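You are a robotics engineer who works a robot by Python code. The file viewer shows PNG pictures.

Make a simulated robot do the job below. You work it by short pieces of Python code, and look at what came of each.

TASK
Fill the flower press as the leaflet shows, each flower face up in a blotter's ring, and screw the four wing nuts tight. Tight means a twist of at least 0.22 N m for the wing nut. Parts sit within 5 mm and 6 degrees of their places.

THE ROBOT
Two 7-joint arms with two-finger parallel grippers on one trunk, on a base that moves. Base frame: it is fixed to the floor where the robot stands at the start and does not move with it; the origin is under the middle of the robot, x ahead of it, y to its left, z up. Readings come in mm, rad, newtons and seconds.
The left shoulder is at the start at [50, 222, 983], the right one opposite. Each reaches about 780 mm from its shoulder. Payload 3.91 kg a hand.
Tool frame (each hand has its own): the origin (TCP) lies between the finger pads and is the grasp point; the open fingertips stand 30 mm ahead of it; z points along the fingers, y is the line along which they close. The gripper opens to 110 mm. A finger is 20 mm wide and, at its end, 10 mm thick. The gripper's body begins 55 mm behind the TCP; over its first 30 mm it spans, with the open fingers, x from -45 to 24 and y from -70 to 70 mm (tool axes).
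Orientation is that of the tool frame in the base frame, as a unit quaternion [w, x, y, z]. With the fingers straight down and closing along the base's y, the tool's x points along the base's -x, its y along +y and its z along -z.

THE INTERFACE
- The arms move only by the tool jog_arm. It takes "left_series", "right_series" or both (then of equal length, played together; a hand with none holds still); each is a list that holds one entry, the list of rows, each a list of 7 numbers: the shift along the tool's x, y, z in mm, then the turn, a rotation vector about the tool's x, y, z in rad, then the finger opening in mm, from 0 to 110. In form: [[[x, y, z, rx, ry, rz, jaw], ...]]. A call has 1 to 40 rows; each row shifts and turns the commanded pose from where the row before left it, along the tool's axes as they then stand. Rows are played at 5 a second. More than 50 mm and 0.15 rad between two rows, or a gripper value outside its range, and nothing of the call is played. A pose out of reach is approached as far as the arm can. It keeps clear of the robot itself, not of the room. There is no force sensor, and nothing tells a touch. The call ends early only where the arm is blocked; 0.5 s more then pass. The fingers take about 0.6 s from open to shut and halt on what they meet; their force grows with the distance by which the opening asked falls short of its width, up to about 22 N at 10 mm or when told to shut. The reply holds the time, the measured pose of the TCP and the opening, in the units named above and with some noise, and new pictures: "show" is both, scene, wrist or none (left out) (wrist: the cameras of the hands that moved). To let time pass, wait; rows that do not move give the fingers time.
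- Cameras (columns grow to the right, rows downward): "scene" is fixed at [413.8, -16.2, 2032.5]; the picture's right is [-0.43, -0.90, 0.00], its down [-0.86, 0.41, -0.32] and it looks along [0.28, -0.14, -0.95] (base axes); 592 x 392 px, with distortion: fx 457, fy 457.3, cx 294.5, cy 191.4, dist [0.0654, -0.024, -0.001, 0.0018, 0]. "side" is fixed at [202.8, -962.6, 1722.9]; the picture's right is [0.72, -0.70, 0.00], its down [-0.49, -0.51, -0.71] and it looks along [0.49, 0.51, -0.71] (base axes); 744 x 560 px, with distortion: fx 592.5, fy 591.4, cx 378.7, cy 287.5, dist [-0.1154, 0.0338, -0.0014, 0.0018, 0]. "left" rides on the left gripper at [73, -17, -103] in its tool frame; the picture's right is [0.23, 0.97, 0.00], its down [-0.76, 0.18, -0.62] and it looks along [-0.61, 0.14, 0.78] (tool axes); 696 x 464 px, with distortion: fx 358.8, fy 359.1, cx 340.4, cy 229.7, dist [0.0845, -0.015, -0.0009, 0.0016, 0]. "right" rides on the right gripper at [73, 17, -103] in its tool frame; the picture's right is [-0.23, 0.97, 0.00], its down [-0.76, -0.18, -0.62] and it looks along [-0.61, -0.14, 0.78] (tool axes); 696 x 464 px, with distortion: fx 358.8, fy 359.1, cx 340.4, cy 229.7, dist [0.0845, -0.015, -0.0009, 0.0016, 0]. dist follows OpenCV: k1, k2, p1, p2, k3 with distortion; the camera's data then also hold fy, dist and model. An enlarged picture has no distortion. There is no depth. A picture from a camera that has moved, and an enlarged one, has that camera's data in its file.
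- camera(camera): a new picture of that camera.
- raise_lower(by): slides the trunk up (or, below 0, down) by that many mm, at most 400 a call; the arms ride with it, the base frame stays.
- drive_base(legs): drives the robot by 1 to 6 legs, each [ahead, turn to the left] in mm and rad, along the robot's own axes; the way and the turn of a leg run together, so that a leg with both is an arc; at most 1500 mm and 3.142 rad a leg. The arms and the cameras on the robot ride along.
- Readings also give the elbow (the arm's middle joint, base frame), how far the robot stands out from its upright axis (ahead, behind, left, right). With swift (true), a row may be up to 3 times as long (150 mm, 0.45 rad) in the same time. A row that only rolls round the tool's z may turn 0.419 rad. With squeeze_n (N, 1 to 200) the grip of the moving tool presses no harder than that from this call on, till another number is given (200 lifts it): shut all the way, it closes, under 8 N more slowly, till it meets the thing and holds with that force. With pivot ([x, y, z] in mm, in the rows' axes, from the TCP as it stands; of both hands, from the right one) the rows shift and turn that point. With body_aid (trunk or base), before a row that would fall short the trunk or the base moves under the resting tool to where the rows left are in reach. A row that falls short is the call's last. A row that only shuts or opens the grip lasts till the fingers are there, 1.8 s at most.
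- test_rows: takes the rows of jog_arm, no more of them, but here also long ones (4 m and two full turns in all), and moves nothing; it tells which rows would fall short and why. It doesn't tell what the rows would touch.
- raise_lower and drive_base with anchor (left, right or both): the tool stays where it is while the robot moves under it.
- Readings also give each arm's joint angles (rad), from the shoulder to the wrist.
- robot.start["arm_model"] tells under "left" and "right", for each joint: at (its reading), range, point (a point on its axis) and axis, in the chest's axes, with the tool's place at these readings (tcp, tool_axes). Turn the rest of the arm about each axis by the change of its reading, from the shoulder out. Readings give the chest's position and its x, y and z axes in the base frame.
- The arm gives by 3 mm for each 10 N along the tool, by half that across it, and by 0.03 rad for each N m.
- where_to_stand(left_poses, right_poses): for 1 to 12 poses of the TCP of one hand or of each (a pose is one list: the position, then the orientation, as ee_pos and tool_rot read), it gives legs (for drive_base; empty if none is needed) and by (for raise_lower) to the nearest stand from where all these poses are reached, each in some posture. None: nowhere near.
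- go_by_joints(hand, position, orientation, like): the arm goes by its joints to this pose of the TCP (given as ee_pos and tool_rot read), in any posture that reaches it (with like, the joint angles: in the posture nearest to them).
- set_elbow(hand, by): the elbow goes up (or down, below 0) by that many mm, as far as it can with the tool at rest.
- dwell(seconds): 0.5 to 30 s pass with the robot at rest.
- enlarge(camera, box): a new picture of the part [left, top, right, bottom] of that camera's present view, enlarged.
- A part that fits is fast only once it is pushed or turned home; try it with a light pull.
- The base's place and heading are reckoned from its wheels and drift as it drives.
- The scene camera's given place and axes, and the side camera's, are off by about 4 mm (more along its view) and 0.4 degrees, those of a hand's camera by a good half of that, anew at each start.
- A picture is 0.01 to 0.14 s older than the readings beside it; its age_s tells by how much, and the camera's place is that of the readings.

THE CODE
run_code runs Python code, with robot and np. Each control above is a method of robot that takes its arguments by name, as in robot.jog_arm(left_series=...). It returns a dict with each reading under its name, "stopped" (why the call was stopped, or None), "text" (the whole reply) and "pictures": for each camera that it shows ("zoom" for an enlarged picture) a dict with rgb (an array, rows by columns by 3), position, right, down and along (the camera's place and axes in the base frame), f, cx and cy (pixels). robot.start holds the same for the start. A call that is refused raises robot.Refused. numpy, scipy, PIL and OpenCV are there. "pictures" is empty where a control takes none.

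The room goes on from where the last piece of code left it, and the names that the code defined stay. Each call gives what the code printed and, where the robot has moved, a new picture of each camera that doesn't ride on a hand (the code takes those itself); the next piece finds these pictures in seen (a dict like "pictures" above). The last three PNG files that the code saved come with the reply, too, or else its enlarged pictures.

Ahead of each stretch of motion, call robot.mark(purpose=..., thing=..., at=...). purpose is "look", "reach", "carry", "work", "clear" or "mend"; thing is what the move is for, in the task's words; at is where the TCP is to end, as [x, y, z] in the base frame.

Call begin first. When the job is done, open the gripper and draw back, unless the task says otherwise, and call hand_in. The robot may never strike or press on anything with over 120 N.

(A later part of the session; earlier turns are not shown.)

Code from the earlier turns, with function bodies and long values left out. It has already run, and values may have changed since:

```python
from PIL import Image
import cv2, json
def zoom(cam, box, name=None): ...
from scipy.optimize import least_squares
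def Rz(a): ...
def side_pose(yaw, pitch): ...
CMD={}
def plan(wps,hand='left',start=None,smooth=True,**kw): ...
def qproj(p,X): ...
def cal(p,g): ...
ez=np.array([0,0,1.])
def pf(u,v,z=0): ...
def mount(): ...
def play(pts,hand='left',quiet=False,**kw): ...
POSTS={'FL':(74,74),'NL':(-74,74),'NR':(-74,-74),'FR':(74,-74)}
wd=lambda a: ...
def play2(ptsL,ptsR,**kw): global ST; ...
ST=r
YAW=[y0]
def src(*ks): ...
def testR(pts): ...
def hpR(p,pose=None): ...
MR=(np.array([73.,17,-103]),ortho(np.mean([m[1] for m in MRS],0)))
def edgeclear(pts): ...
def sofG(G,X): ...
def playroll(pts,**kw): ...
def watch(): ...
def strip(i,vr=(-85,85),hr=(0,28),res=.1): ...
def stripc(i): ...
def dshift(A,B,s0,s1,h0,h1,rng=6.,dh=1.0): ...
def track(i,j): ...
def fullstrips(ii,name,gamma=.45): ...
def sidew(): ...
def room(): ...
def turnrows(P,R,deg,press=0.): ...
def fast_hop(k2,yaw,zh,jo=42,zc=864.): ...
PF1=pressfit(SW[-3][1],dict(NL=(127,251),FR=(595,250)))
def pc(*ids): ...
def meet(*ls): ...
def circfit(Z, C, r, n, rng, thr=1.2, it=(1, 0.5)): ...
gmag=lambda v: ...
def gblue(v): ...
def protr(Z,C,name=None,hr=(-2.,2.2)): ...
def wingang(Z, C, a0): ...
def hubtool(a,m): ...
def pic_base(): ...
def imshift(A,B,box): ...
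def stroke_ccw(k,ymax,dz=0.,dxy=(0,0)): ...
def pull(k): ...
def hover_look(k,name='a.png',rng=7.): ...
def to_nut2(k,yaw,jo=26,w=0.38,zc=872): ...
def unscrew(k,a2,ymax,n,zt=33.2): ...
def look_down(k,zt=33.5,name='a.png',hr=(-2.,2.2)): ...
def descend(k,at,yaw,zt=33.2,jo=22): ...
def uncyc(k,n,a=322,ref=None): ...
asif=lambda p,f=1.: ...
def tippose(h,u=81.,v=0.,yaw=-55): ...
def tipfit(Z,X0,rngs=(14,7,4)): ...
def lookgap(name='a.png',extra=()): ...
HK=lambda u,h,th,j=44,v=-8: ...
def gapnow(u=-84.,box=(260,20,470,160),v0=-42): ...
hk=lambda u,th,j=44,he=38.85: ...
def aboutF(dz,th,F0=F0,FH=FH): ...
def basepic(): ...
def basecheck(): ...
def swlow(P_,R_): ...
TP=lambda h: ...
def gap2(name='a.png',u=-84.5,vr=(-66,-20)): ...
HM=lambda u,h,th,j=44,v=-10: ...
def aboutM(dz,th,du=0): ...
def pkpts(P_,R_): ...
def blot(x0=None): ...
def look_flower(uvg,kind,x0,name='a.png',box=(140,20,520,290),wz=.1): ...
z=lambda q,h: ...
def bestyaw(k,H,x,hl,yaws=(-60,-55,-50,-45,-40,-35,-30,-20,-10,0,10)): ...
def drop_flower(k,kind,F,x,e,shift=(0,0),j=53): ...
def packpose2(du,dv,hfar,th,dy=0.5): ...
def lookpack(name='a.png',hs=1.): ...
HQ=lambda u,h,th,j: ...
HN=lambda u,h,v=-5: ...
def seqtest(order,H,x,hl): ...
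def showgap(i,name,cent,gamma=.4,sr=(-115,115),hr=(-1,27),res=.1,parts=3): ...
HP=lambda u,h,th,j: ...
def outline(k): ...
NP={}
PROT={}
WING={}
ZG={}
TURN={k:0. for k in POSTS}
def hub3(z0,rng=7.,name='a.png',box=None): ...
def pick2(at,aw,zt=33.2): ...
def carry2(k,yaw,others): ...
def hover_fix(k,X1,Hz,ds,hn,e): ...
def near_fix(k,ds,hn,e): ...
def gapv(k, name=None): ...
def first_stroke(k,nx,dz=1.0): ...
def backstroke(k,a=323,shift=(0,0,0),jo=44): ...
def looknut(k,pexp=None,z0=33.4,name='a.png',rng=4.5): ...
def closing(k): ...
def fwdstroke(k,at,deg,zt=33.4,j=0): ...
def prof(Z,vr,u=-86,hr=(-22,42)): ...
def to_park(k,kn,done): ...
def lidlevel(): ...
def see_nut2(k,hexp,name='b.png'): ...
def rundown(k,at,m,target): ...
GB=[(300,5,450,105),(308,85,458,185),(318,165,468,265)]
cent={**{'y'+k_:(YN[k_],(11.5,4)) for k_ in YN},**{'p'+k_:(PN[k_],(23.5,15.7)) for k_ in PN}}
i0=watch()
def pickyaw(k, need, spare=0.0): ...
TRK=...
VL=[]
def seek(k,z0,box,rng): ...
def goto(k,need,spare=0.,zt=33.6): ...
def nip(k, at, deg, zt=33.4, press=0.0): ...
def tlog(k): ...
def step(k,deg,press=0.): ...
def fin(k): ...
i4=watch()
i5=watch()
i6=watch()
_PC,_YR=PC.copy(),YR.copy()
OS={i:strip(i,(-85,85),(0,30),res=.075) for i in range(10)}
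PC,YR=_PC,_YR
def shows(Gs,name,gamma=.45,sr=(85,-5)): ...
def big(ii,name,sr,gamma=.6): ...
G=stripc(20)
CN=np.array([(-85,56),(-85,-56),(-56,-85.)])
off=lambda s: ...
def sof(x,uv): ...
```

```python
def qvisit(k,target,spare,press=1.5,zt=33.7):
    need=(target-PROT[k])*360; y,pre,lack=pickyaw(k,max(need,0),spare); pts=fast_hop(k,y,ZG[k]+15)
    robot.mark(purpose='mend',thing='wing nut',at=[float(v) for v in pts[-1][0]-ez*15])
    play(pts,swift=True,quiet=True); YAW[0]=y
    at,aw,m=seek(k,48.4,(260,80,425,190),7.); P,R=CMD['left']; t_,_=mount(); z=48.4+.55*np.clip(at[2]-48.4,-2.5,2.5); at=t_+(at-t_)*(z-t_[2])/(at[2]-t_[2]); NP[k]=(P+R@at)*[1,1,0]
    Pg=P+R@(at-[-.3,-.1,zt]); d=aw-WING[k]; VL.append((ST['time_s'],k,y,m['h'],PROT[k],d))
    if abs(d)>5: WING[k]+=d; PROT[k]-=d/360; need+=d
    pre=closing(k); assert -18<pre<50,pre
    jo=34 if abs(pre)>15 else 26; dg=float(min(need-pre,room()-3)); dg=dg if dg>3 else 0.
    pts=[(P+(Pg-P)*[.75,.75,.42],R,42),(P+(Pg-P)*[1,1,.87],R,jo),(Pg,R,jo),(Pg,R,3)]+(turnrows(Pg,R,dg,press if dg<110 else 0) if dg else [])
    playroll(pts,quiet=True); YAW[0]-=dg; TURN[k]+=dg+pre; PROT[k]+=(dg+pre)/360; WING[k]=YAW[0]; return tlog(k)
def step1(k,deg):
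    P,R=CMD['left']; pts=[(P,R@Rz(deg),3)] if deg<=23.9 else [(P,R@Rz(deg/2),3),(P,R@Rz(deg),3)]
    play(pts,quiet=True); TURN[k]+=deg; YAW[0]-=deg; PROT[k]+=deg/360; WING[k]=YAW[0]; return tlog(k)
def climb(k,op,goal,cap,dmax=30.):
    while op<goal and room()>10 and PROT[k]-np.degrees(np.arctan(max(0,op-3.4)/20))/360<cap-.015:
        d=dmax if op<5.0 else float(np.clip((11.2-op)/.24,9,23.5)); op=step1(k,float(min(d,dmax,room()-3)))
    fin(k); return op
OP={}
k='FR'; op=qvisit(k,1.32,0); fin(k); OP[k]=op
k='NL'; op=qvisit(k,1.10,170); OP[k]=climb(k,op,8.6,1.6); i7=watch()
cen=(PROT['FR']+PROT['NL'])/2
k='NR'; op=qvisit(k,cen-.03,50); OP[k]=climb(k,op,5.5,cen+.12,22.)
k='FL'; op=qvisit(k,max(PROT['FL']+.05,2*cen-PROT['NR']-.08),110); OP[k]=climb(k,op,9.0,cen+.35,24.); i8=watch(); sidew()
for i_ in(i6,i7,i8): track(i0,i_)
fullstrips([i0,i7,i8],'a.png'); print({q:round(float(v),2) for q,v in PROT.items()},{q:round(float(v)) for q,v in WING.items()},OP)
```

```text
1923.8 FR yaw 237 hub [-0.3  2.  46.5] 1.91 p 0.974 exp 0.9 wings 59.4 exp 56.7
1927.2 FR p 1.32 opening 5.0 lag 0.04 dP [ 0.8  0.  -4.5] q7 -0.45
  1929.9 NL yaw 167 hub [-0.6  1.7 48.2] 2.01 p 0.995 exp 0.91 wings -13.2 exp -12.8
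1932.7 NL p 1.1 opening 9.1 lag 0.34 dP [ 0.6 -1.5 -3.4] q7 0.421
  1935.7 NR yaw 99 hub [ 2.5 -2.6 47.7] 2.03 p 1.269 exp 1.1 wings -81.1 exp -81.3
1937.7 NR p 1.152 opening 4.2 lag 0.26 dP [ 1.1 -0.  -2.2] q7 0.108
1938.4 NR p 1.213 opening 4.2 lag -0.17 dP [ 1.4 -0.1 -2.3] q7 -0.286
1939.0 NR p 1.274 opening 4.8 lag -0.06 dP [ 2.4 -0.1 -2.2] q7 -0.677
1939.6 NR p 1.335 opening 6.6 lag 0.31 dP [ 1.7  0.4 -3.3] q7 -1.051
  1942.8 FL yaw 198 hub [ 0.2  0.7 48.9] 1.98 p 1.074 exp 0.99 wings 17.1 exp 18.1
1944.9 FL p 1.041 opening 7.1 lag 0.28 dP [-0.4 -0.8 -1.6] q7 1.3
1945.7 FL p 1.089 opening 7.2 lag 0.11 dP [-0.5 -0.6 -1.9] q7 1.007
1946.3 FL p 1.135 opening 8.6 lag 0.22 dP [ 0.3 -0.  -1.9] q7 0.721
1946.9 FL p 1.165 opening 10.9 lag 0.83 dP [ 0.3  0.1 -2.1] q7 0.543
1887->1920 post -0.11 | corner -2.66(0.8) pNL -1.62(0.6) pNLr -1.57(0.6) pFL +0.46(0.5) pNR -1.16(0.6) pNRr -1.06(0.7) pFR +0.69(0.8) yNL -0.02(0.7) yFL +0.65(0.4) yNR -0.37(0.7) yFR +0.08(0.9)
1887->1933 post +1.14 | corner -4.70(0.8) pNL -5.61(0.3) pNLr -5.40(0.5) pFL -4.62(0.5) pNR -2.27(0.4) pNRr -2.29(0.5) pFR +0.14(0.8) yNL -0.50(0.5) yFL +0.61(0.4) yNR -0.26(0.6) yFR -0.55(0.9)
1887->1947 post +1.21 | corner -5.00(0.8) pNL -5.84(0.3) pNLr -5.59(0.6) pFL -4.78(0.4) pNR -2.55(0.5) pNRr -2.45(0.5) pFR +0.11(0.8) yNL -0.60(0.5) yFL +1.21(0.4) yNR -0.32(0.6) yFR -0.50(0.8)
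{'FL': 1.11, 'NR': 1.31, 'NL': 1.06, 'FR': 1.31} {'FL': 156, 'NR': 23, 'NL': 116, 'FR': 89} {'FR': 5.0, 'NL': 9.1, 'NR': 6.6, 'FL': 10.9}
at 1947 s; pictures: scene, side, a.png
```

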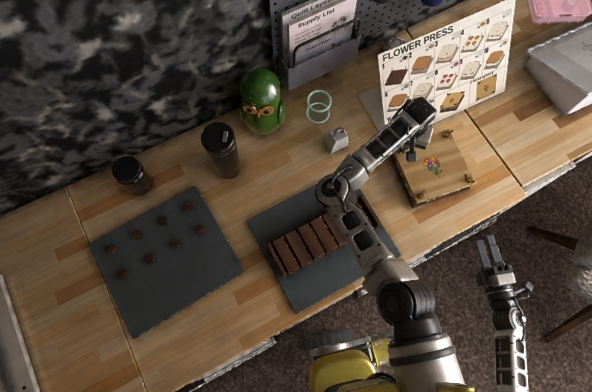

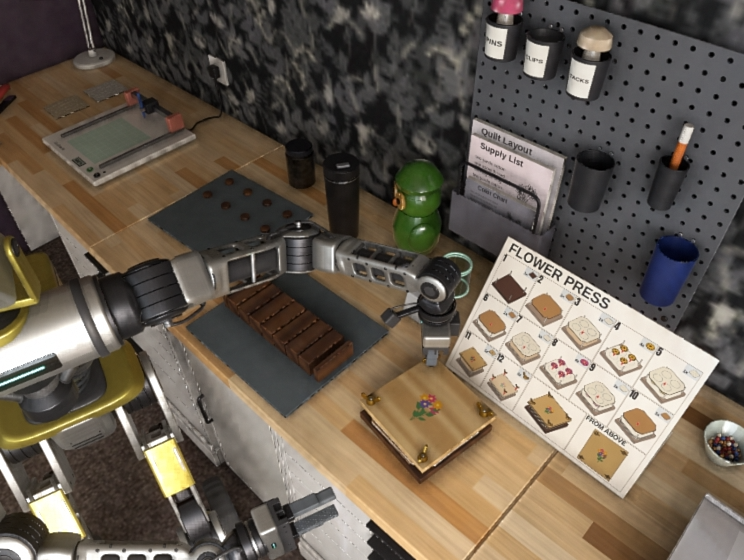

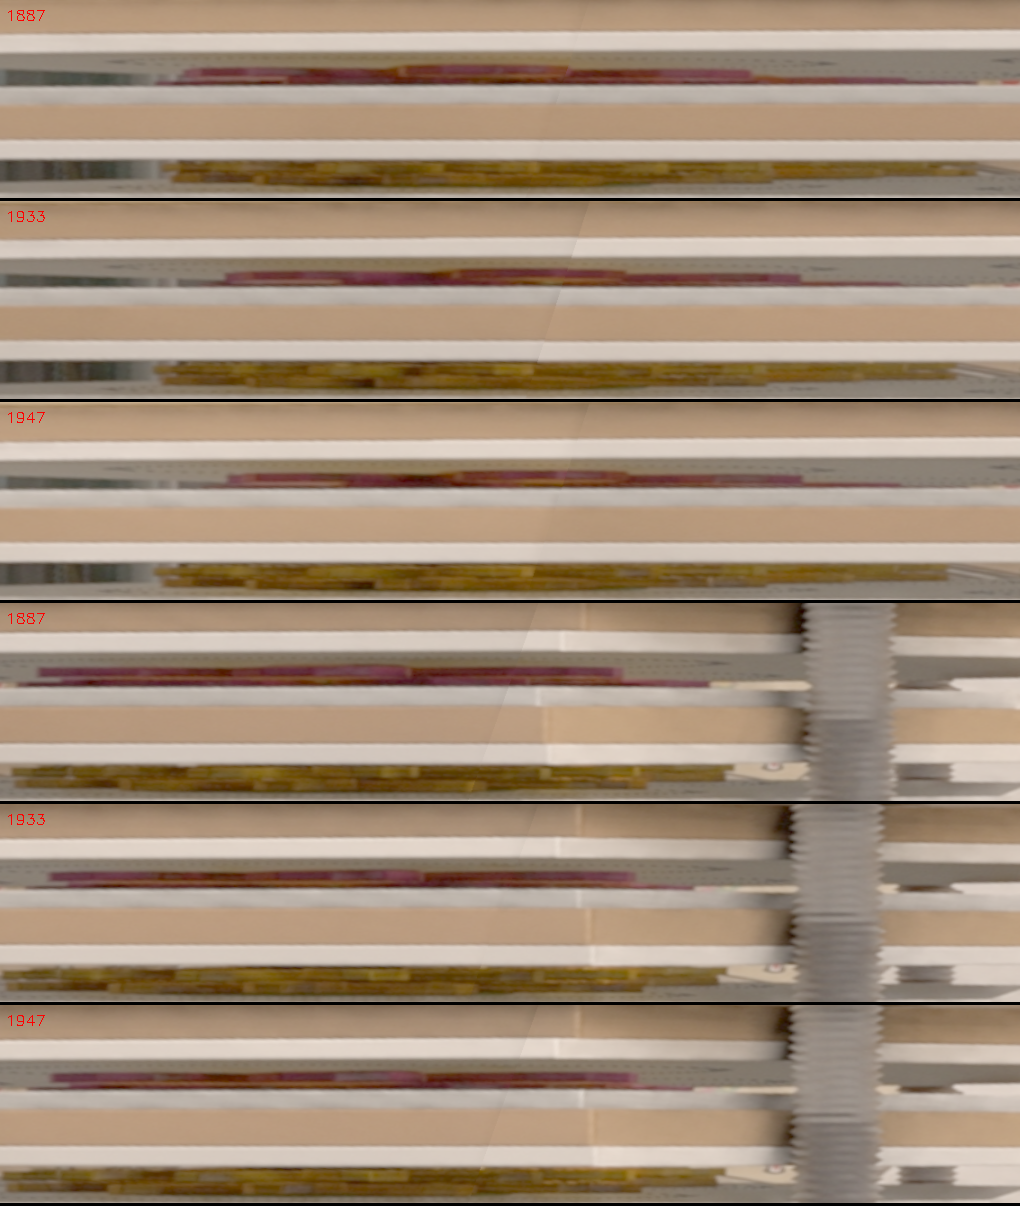

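```python
print({q:round(float(v),1) for q,v in ZG.items()},{q:v[:2].round(1).tolist() for q,v in NP.items()},YAW)
def band(ii,sr,hr,res=.05,gamma=.5,fy=1.):
    out=[]
    for i in ii:
        G=strip(i,sr,hr,res=res); im=np.ascontiguousarray(np.clip(255*(G['im']/255.)**gamma,0,255).astype(np.uint8))
        for s in range(int(sr[0]/5)*5,int(sr[1]),5): c=int((G['s'][0]-s)/res); cv2.line(im,(c,0),(c,10),(0,0,255),1); cv2.putText(im,str(s),(c-8,22),0,.35,(0,0,255),1)
        cv2.putText(im,str(round(G['t'])),(5,im.shape[0]-6),0,.45,(255,0,0),1); out+=[im,np.zeros((2,im.shape[1],3),np.uint8)]
    return np.vstack(out)
ii=[i0,i4,i5,i6,i7,i8]
Image.fromarray(band(ii,(-6,78),(14.5,23),res=.06)).save('a.png'); Image.fromarray(band(ii,(-78,6),(14.5,23),res=.06)).save('b.png')
T2={'postNL':(109,97,9,15),'postNR':(-64,-78,9,15),'low L':(95,87,-3,1.5),'low R':(-40,-47,-3,1.5),'mid L':(95,87,7.5,14.5),'mid R':(-42,-49,7.5,14.5),'top L':(93,85,22,28),'top R':(-44,-51,22,28),'FRpost':(-75.5,-81,5,6.5)}
SS={i:strip(i,(-100,116),(-5,31),res=.075) for i in ii}
for i in ii[1:]: print(round(SS[i]['t']),{q:dshift(SS[i0],SS[i],*w,rng=5.5) for q,w in T2.items()})
```

```text
{'FL': 843.1, 'NR': 843.0, 'NL': 843.4, 'FR': 843.5} {'FL': [780.1, -513.1], 'NR': [617.4, -646.1], 'NL': [634.7, -499.4], 'FR': [766.0, -659.5]} [np.float64(135.484566657874)]
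1900 {'postNL': (-0.41, 0.93), 'postNR': (-0.57, 0.83), 'low L': (-0.41, 0.96), 'low R': (-0.64, 0.79), 'mid L': (-1.07, 0.96), 'mid R': (-1.67, 0.84), 'top L': (-1.06, 0.92), 'top R': (-1.17, 0.73), 'FRpost': (-0.28, 0.97)}
1911 {'postNL': (-0.23, 0.95), 'postNR': (-0.14, 0.88), 'low L': (-0.2, 0.95), 'low R': (-0.19, 0.8), 'mid L': (-1.09, 0.96), 'mid R': (-1.72, 0.83), 'top L': (-0.91, 0.92), 'top R': (-0.81, 0.74), 'FRpost': (-0.07, 0.98)}
1920 {'postNL': (-0.03, 0.94), 'postNR': (-0.11, 0.94), 'low L': (0.0, 0.97), 'low R': (-0.14, 0.81), 'mid L': (-1.62, 0.96), 'mid R': (-2.77, 0.81), 'top L': (-0.86, 0.92), 'top R': (-0.93, 0.77), 'FRpost': (0.04, 0.96)}
1933 {'postNL': (0.92, 0.87), 'postNR': (1.14, 0.87), 'low L': (1.21, 0.94), 'low R': (1.26, 0.8), 'mid L': (-2.02, 0.96), 'mid R': (-3.56, 0.77), 'top L': (0.37, 0.9), 'top R': (0.38, 0.74), 'FRpost': (-0.13, 0.96)}
1947 {'postNL': (0.86, 0.83), 'postNR': (1.21, 0.89), 'low L': (1.17, 0.92), 'low R': (1.38, 0.81), 'mid L': (-2.24, 0.96), 'mid R': (-3.8, 0.82), 'top L': (0.4, 0.91), 'top R': (0.48, 0.7), 'FRpost': (-0.27, 0.96)}
at 1947 s; pictures: a.png, b.png
```

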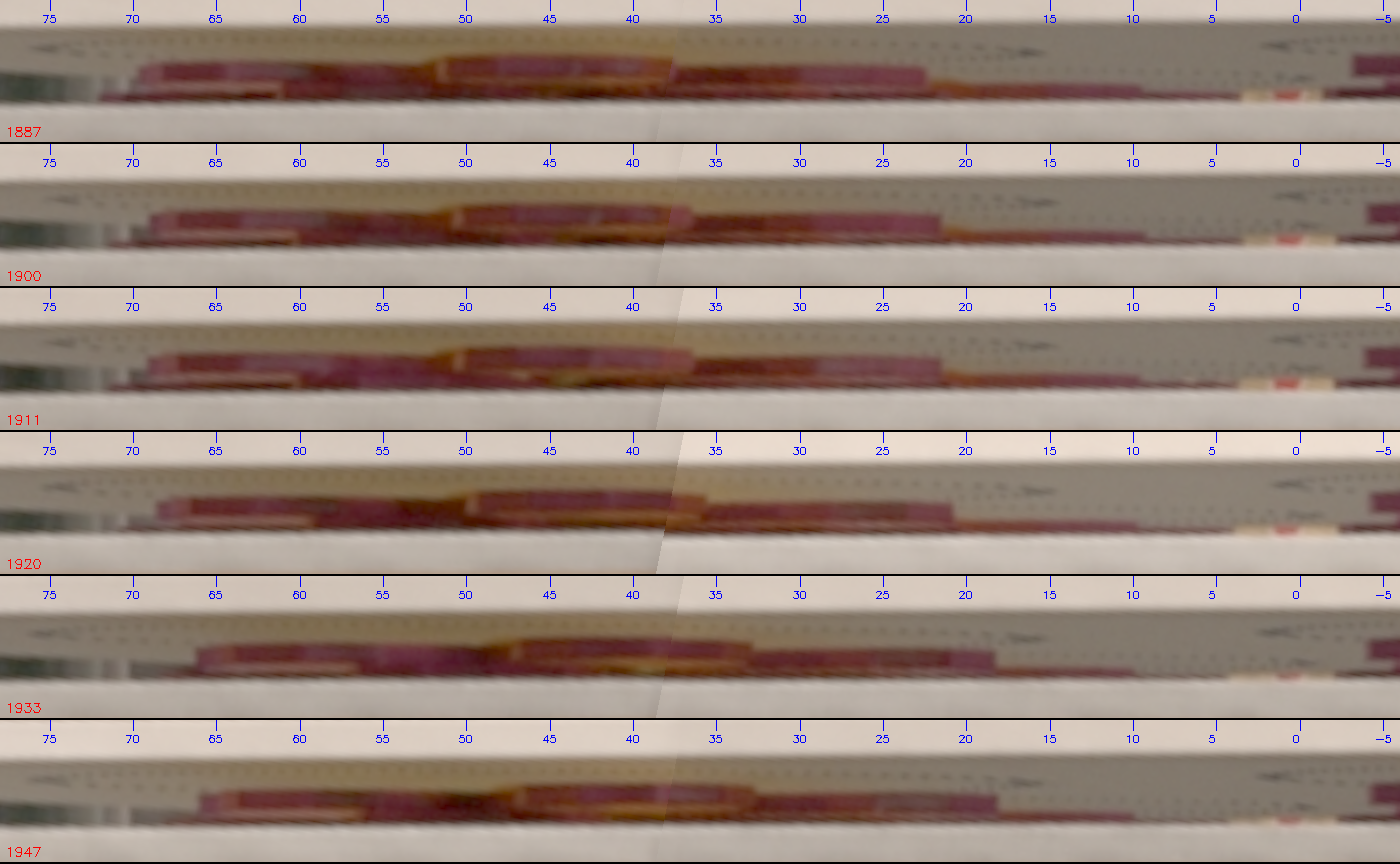

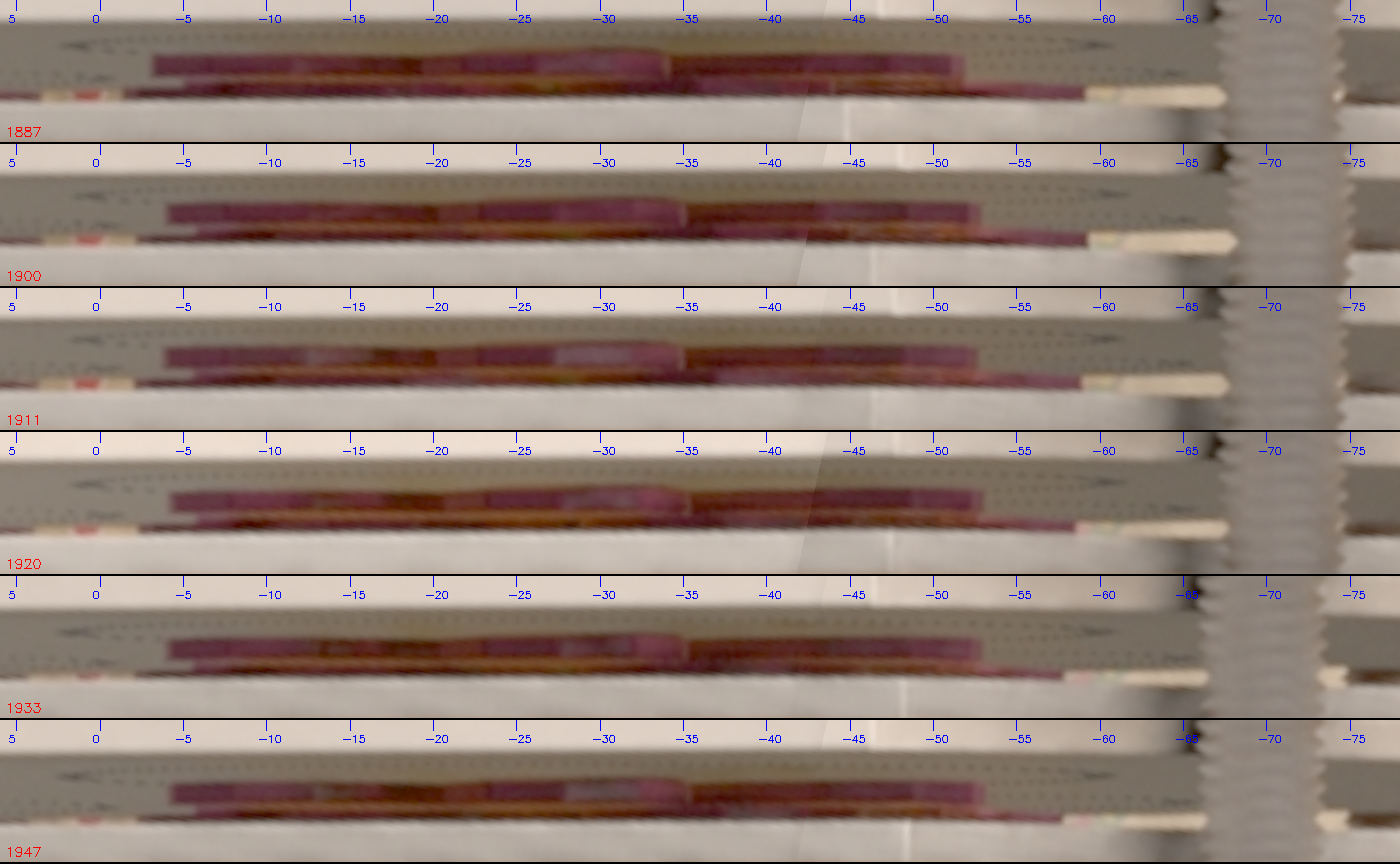

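```python
for k in('NL','FR','NR'):
    op=qvisit(k,PROT[k]+19/360,55); OP[k]=climb(k,op,9.2,PROT[k]+.22,22.)
    if k=='FR': i9=watch()
i10=watch(); sidew()
for i_ in(i8,i9,i10): track(i0,i_)
Image.fromarray(band([i0,i8,i9,i10],(-6,78),(1.5,23),res=.07)).save('a.png'); print({q:round(float(v),2) for q,v in PROT.items()},{q:round(float(v)) for q,v in WING.items()},OP)
```

```text
1950.0 NL yaw 116 hub [ 2.6 -1.6 47.9] 1.93 p 1.15 exp 1.06 wings 119.4 exp 115.7
1952.0 NL p 1.109 opening 7.8 lag 0.43 dP [ 1.1  0.1 -2.7] q7 0.365
1952.6 NL p 1.148 opening 10.1 lag 0.81 dP [ 1.1  0.3 -3. ] q7 0.129
  1955.3 FR yaw 89 hub [-2.1  0.9 47.9] 1.55 p 1.43 exp 1.31 wings 92.9 exp 88.9
1957.7 FR p 1.36 opening 8.2 lag 0.59 dP [-0.7 -0.3 -2.8] q7 -0.705
1958.5 FR p 1.395 opening 8.9 lag 0.55 dP [-0.9 -0.3 -2.9] q7 -0.932
1959.1 FR p 1.421 opening 8.5 lag 0.55 dP [-1.  -0.  -3.2] q7 -1.093
1959.7 FR p 1.453 opening 10.7 lag 0.84 dP [-0.8 -0.2 -3.4] q7 -1.288
  1962.7 NR yaw 23 hub [ 1.4 -0.8 46.3] 1.52 p 1.427 exp 1.31 wings 25.1 exp 23.3
1964.7 NR p 1.362 opening 8.5 lag 0.1 dP [ 0.3 -1.7 -3.4] q7 -1.237
1965.4 NR p 1.394 opening 9.5 lag 0.68 dP [ 0.3 -1.6 -3.5] q7 -1.424
1887->1947 post +1.21 | corner -5.00(0.8) pNL -5.84(0.3) pNLr -5.59(0.6) pFL -4.78(0.4) pNR -2.55(0.5) pNRr -2.45(0.5) pFR +0.11(0.8) yNL -0.60(0.5) yFL +1.21(0.4) yNR -0.32(0.6) yFR -0.50(0.8)
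1887->1960 post +0.90 | corner -5.31(0.8) pNL -5.99(0.4) pNLr -5.58(0.7) pFL -6.90(0.4) pNR -2.62(0.5) pNRr -2.45(0.5) pFR +0.56(0.7) yNL -0.66(0.6) yFL +2.21(0.4) yNR -0.24(0.6) yFR -0.16(0.9)
1887->1965 post +1.38 | corner -5.23(0.8) pNL -5.96(0.4) pNLr -5.68(0.6) pFL -4.84(0.4) pNR -2.58(0.5) pNRr -2.62(0.5) pFR +0.16(0.8) yNL -0.63(0.6) yFL +2.25(0.4) yNR -0.24(0.6) yFR -0.52(0.8)
{'FL': 1.11, 'NR': 1.35, 'NL': 1.1, 'FR': 1.4} {'FL': 156, 'NR': 10, 'NL': 101, 'FR': 57} {'FR': 10.7, 'NL': 10.1, 'NR': 9.5, 'FL': 10.9}
at 1966 s; pictures: scene, side, a.png
```

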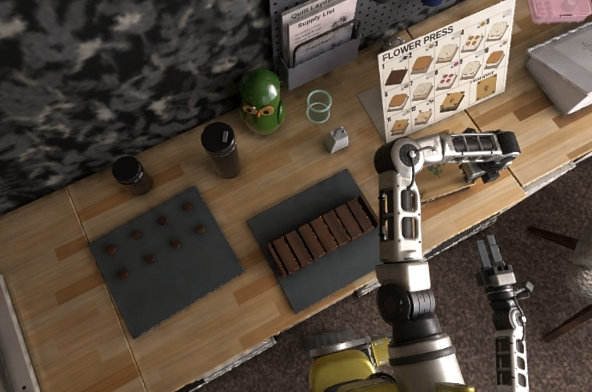

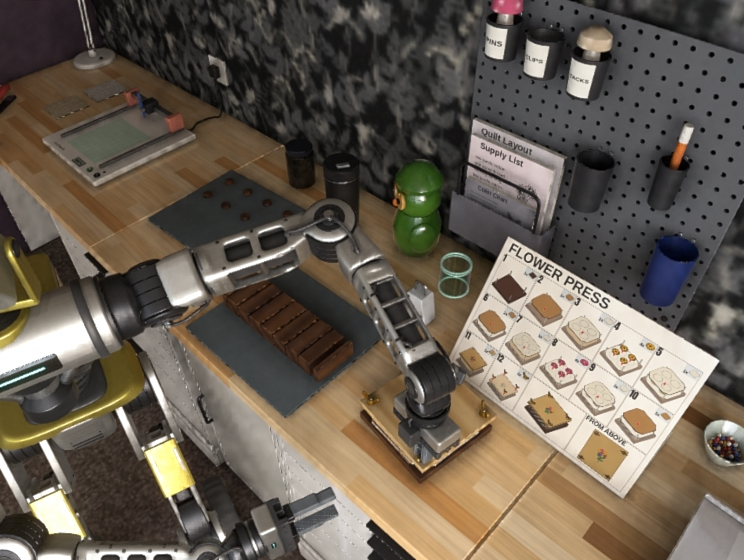

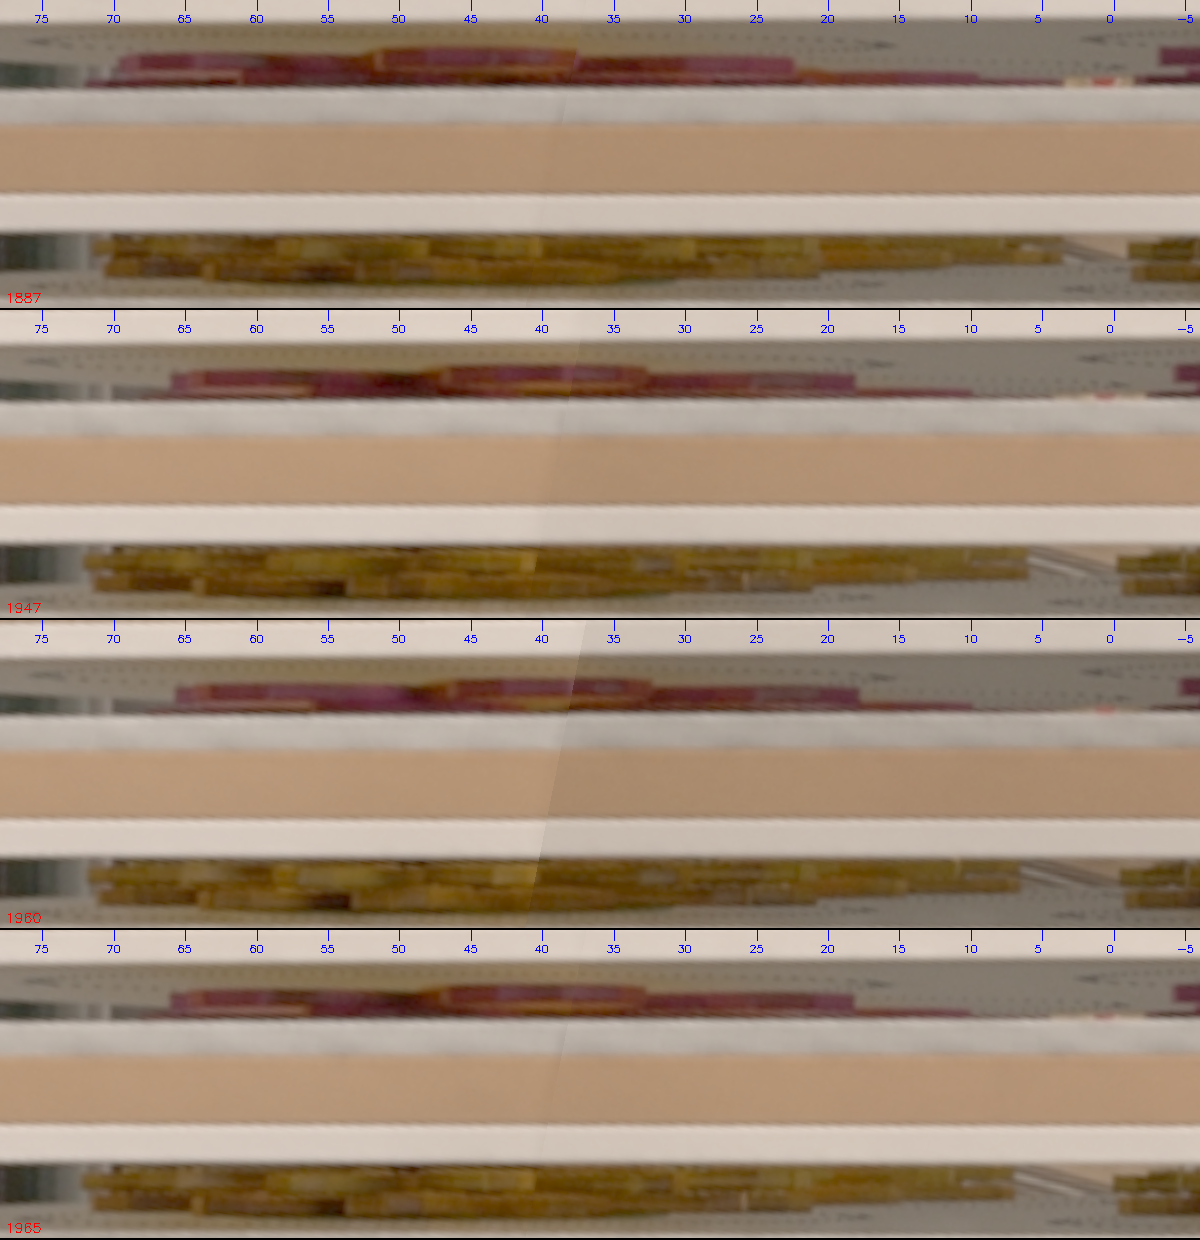

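```python
i11=watch()
k='FL'; op=qvisit(k,PROT[k]+19/360,55); OP[k]=climb(k,op,9.3,PROT[k]+.2,22.); i12=watch(); sidew()
TRK['yFL']=(9.5,3.5,4.8,6.4); TRK['yFL2']=(18,11,4.2,5.2)
for i_ in(i10,i11,i12): track(i8,i_)
Image.fromarray(band([i0,i8,i9,i10,i11,i12],(-12,30),(1.5,8.5),res=.035)).save('a.png'); print({q:round(float(v),2) for q,v in PROT.items()},{q:round(float(v)) for q,v in WING.items()},OP)
```

```text
1968.4 FL yaw 156 hub [-0.5 -1.8 47. ] 1.94 p 1.163 exp 1.11 wings 154.0 exp 156.0
1970.6 FL p 1.161 opening 8.2 lag 0.51 dP [-0.2  2.7 -2.7] q7 0.553
1971.3 FL p 1.195 opening 10.6 lag 0.95 dP [ 0.2  2.3 -2.7] q7 0.353
1947->1965 post +0.19 | corner -0.29(0.7) pNL -0.12(0.8) pNLr -0.08(0.3) pFL -0.18(0.8) pNR -0.13(0.8) pNRr -0.13(0.8) pFR -0.05(0.8) yNL -0.07(0.8) yFL +0.73(0.8) yNR +0.06(0.7) yFR -0.06(1.0) yFL2 +0.87(0.6)
1947->1965 post +0.21 | corner -0.26(0.8) pNL -0.13(0.8) pNLr -0.12(0.3) pFL -0.20(0.8) pNR -0.15(0.8) pNRr -0.15(0.8) pFR -0.03(0.8) yNL -0.10(0.8) yFL +0.70(0.8) yNR +0.04(0.8) yFR -0.06(0.9) yFL2 +0.87(0.7)
1947->1971 post +0.67 | corner -0.22(0.6) pNL -0.66(0.6) pNLr -0.36(0.4) pFL -1.07(0.5) pNR -0.39(0.8) pNRr -0.42(0.6) pFR -0.65(0.7) yNL -0.57(0.7) yFL +0.16(0.7) yNR -0.22(0.7) yFR -0.65(0.9) yFL2 +0.59(0.5)
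{'FL': 1.14, 'NR': 1.35, 'NL': 1.1, 'FR': 1.4} {'FL': 144, 'NR': 10, 'NL': 101, 'FR': 57} {'FR': 10.7, 'NL': 10.1, 'NR': 9.5, 'FL': 10.6}
at 1972 s; pictures: scene, side, a.png
```

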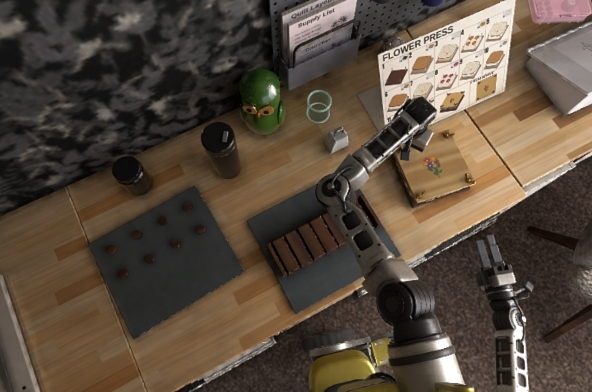

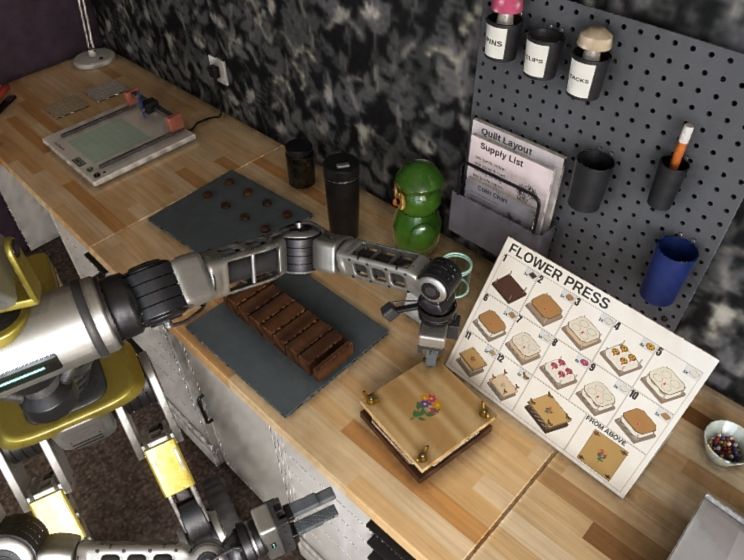

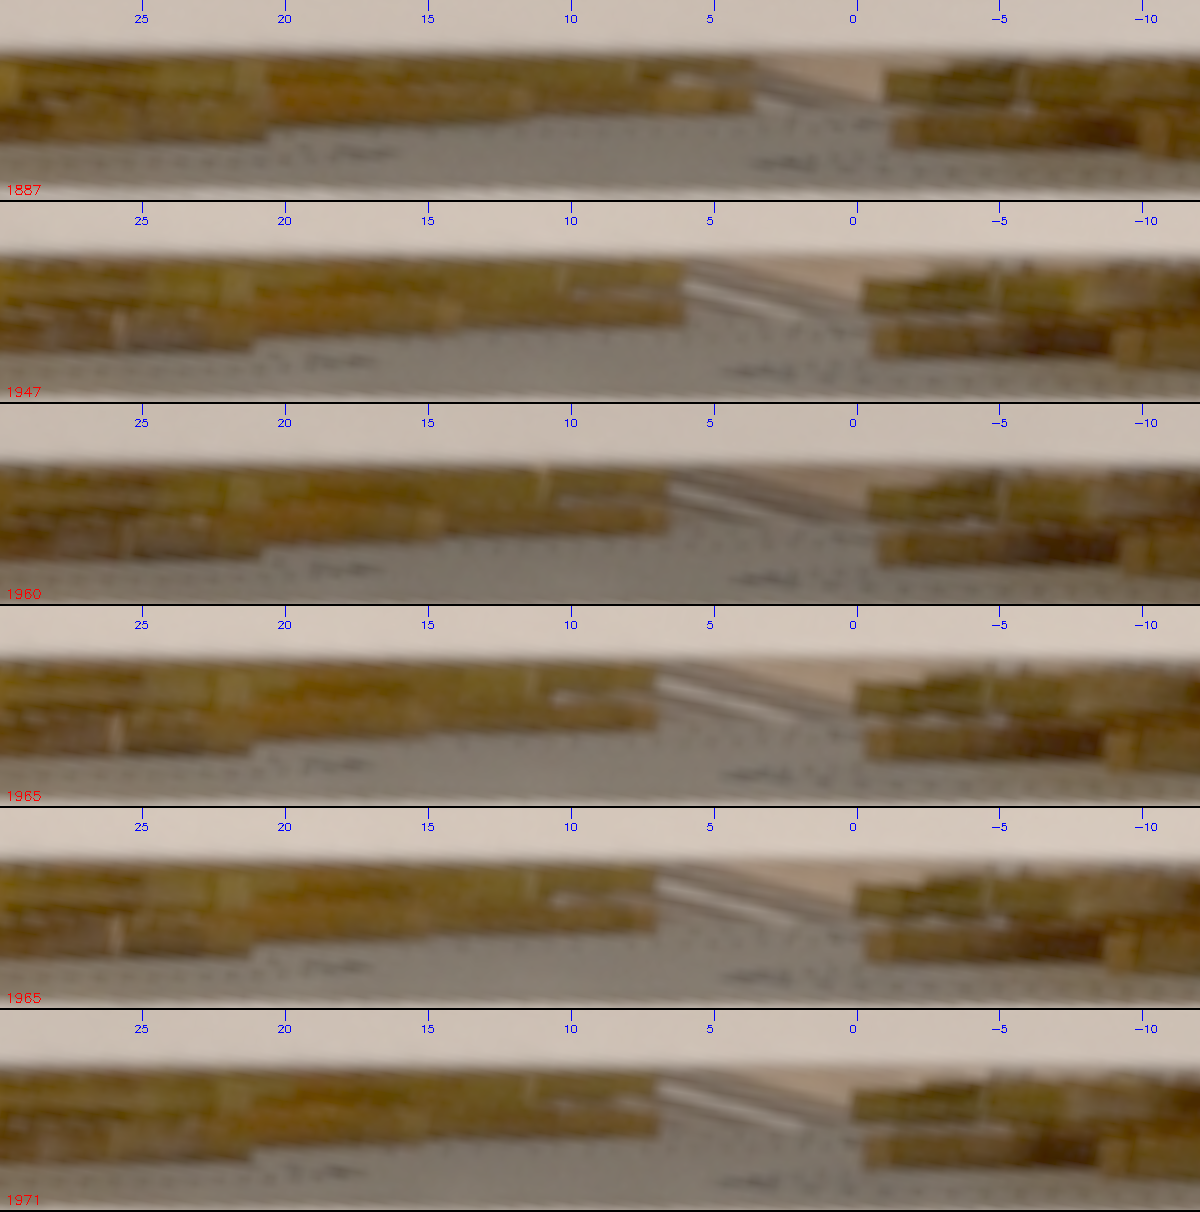

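```python
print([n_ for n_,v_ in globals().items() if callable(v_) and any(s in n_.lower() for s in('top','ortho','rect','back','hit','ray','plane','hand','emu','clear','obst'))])
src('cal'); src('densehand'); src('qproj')
S=cal(zoom('side',[250,230,520,480]),'side'); Sc=cal(zoom('scene',[270,90,470,240]),'scene')
def ortho(Z,z,xr=(480,920),yr=(-720,-180),res=.6):
    xs=np.arange(xr[1],xr[0],-res); ys=np.arange(yr[1],yr[0],-res); X,Y=np.meshgrid(xs,ys,indexing='ij'); uv=qproj(Z,np.stack([X,Y,X*0+z],-1).reshape(-1,3)).reshape(*X.shape,2).astype(np.float32)
    im=np.ascontiguousarray(cv2.remap(Z['rgb'],uv[...,0],uv[...,1],cv2.INTER_LINEAR))
    for x in range(500,xr[1],50): r=int((xr[1]-x)/res); cv2.line(im,(0,r),(im.shape[1],r),(0,255,255),1); cv2.putText(im,str(x),(2,r-2),0,.4,(0,255,255),1)
    for y in range(-700,yr[1],50): c=int((yr[1]-y)/res); cv2.line(im,(c,0),(c,im.shape[0]),(0,255,255),1); cv2.putText(im,str(y),(c+2,12),0,.4,(0,255,255),1)
    return im
Image.fromarray(ortho(S,745)).save('a.png'); Image.fromarray(ortho(Sc,745)).save('b.png')
```

```text
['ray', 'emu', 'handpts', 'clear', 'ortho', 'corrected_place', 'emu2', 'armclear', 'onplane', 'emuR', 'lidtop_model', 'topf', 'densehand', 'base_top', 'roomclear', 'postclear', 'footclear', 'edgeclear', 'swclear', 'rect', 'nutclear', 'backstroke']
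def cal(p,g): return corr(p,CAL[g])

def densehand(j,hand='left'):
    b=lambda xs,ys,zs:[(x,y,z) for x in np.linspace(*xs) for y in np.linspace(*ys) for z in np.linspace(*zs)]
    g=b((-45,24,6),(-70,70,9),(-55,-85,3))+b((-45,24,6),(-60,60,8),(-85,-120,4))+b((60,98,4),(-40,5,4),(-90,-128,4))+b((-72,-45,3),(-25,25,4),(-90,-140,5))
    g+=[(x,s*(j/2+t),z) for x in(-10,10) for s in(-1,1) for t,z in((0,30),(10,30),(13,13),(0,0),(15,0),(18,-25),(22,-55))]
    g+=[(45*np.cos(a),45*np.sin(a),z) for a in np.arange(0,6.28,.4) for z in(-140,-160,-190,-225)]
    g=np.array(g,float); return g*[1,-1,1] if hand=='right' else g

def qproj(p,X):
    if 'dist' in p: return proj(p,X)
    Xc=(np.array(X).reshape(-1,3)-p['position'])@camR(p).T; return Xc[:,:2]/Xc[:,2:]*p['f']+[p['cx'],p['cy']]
at 1972 s; pictures: a.png, b.png
```

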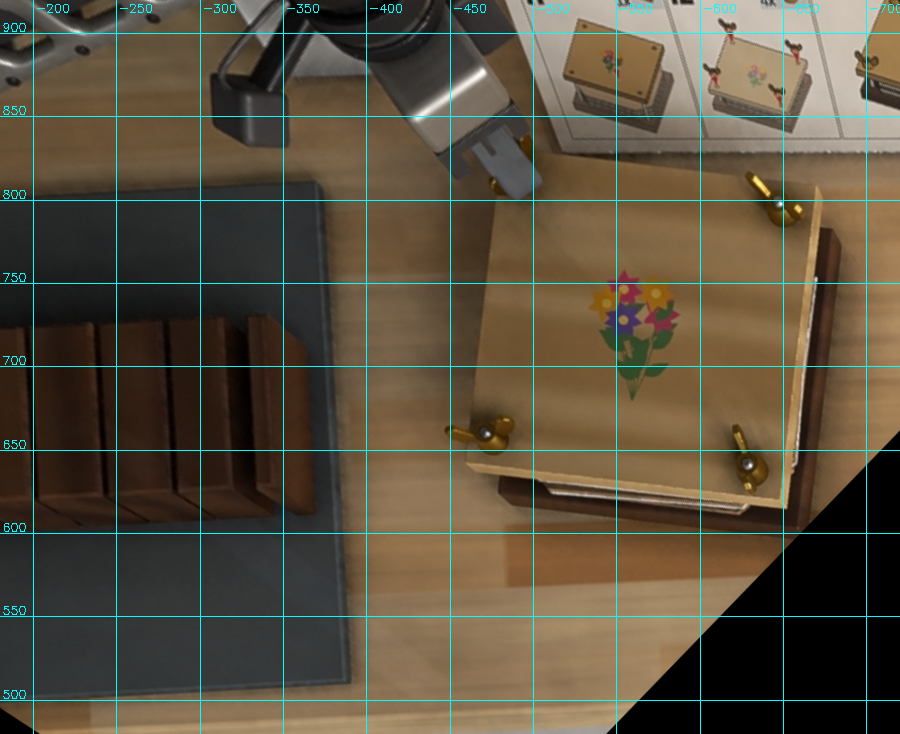

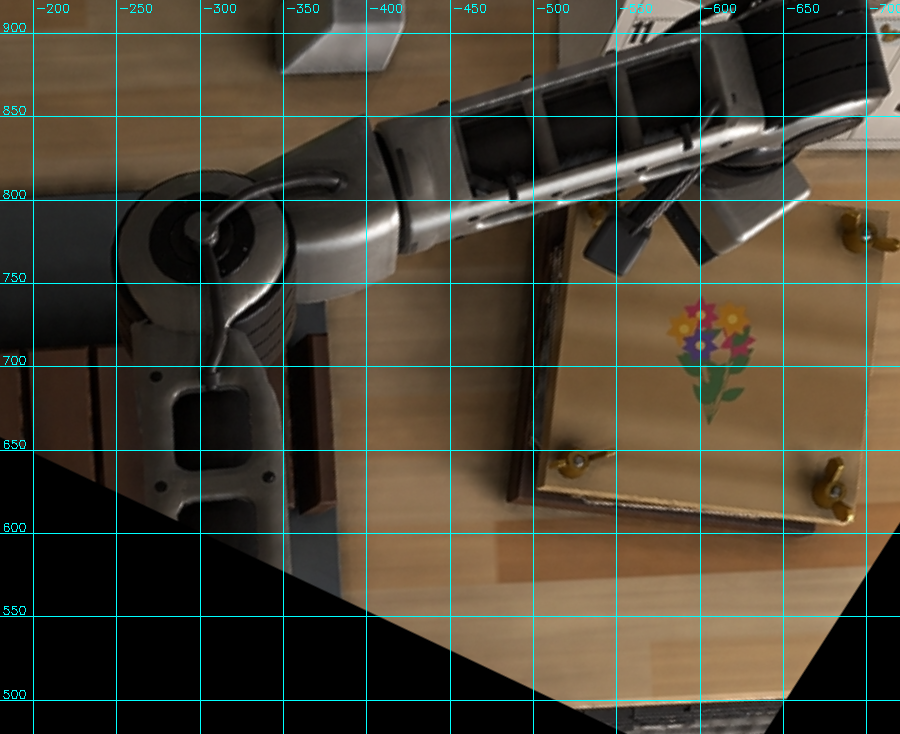

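```python
def wp2(bear,dist,aim,h,j,flip):
    Cam=pf(0,0,h)-dist*wd(bear); R_=side_pose(bear+aim,0)@Rz(180) if flip else side_pose(bear-aim,0); return Cam-R_@MR[0],R_,j
P0,R0=CMD['right']
for bear,dist,aim in [(-22,380,18),(-25,390,16),(-25,400,20),(-28,410,16),(-28,420,20),(-32,430,16),(-36,450,16)]:
    W=wp2(bear,dist,aim,17,56,False); pts=plan([W],hand='right',v=35,acc=15); print((bear,dist,aim),W[0].round(0),len(pts),testR(pts)[:110],min(edgeclear(pts)))
for bear,dist,aim in [(-35,400,24),(-35,400,32),(-40,420,30),(-40,420,36),(-43,440,36)]:
    W=wp2(bear,dist,aim,17,56,True); Wm=((P0+W[0])/2+[-15,0,10],side_pose((bear+aim-15.7)/2,0)@Rz(-90),56)
    pts=plan([Wm,W],hand='right',v=35,acc=15); print('flip',(bear,dist,aim),W[0].round(0),len(pts),(Wm[1]@MR[0]).round(0),testR(pts)[:110],min(edgeclear(pts)))
```

```text
(-22, 380, 18) [ 472. -452.  792.] 6 every row is in reach 12.7
(-25, 390, 16) [ 470. -432.  792.] 7 right hand would fall short: row 7 (row 7: the arm would meet the robot's body; short by 10.0 mm and 0.035 rad 12.8
(-25, 400, 20) [ 460. -437.  792.] 6 right hand would fall short: row 6 (row 6: the arm would meet the robot's body; short by 14.0 mm and 0.052 rad 15.2
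(-28, 410, 16) [ 461. -411.  792.] 7 right hand would fall short: row 6, 7 (row 6: the arm would meet the robot's body; short by 17.0 mm and 0.052  14.5
(-28, 420, 20) [ 450. -415.  792.] 7 right hand would fall short: row 6, 7 (row 6: the arm would meet the robot's body; short by 19.0 mm and 0.052  20.5
(-32, 430, 16) [ 457. -384.  792.] 8 right hand would fall short: row 6, 7, 8 (row 6: the arm would meet the robot's body; short by 16.0 mm and 0.0 15.8
(-36, 450, 16) [ 455. -356.  792.] 9 right hand would fall short: row 6, 7, 8, 9 (row 6: the arm would meet the robot's body; short by 13.0 mm and  16.5
flip (-35, 400, 24) [ 458. -446.  758.] 24 [-104.    7.   73.] right hand would fall short: row 20, 21, 22, 23, 24 (row 20: the arm would meet the robot's body; short by 4.0 4.4
flip (-35, 400, 32) [ 469. -433.  758.] 24 [-104.   -0.   73.] right hand would fall short: row 20, 21, 22, 23, 24 (row 20: the arm would meet the robot's body; short by 4.0 -7.5
flip (-40, 420, 30) [ 465. -404.  758.] 24 [-104.    6.   73.] right hand would fall short: row 20, 21, 22, 23, 24 (row 20: the arm would meet the robot's body; short by 10. -5.3
flip (-40, 420, 36) [ 474. -394.  758.] 24 [-104.    1.   73.] right hand would fall short: row 20, 21, 22, 23, 24 (row 20: the arm would meet the robot's body; short by 11. -14.2
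flip (-43, 440, 36) [ 470. -369.  758.] 24 [-104.    4.   73.] right hand would fall short: row 20, 21, 22, 23, 24 (row 20: the arm would meet the robot's body; short by 11. -11.5
at 1972 s; pictures: scene, side
```

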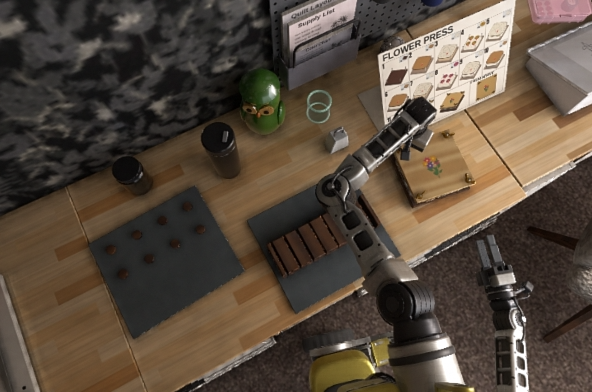

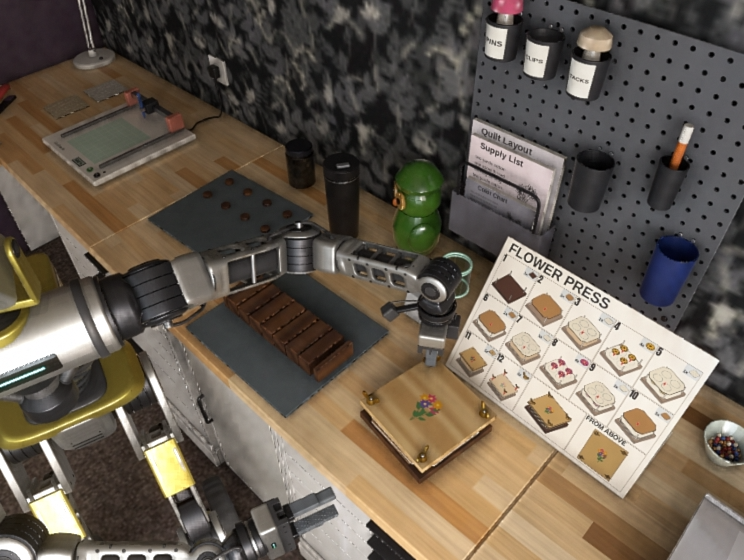

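```python
W=wp2(-22,384,19,17,56,False); pts=plan([W],hand='right',v=30,acc=12); s=testR(pts)
if 'every' not in s: W=wp2(-22,380,18,17,56,False); pts=plan([W],hand='right',v=30,acc=12); s=testR(pts)
print(s,len(pts),edgeclear(pts)); assert 'every' in s
GB1=list(GB); YR1=YR.copy(); P,R=CMD['left']
robot.mark(purpose='look',thing='flowers in the press',at=[float(v) for v in W[0]])
play2([(P,R,26)],pts)
Zq=hpR(dict(f=358.8,cx=340.4,cy=229.7),W[:2]); print({k_:qproj(Zq,pf(a,b,14)[None])[0].round().tolist() for k_,(a,b) in POSTS.items()})
GB=[(300,0,440,93),(306,75,446,168),(316,150,456,243)]
j0=watch(); G=showgap(j0,'a.png',cent)
```

```text
every row is in reach 7 [38.2, 32.5, 25.4, 19.3, 15.1, 14.1, 14.2]
left 1975.5 [ 780.1 -514.3  839. ] [ 0.11  0.48 -3.64] [ 0.05 -0.15  0.02] 25.7 [-0.773, 1.148, 1.037, 1.459, 1.243, -1.744, 0.34]
right 1975.5 [ 466.9 -452.9  791.1] [-0.76  0.16 -1.1 ] [-0.22 -0.1  -0.04] 56.1 [0.6, -0.305, -1.854, 1.342, 2.126, 0.775, -2.997]
{'FL': [385.0, 177.0], 'NL': [384.0, 163.0], 'NR': [351.0, -22.0], 'FR': [363.0, 55.0]}
{'yFL': [62.9, 18.9], 'yFR': [-1.1, -43.0], 'yNR': [-20.6, -70.4], 'yNL': [54.6, 2.3], 'pFL': [62.8, 18.7], 'pFR': [-1.6, -43.6], 'pNR': [-21.5, -71.6], 'pNL': [53.9, 1.2]}
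at 1976 s; pictures: scene, side, a.png
```

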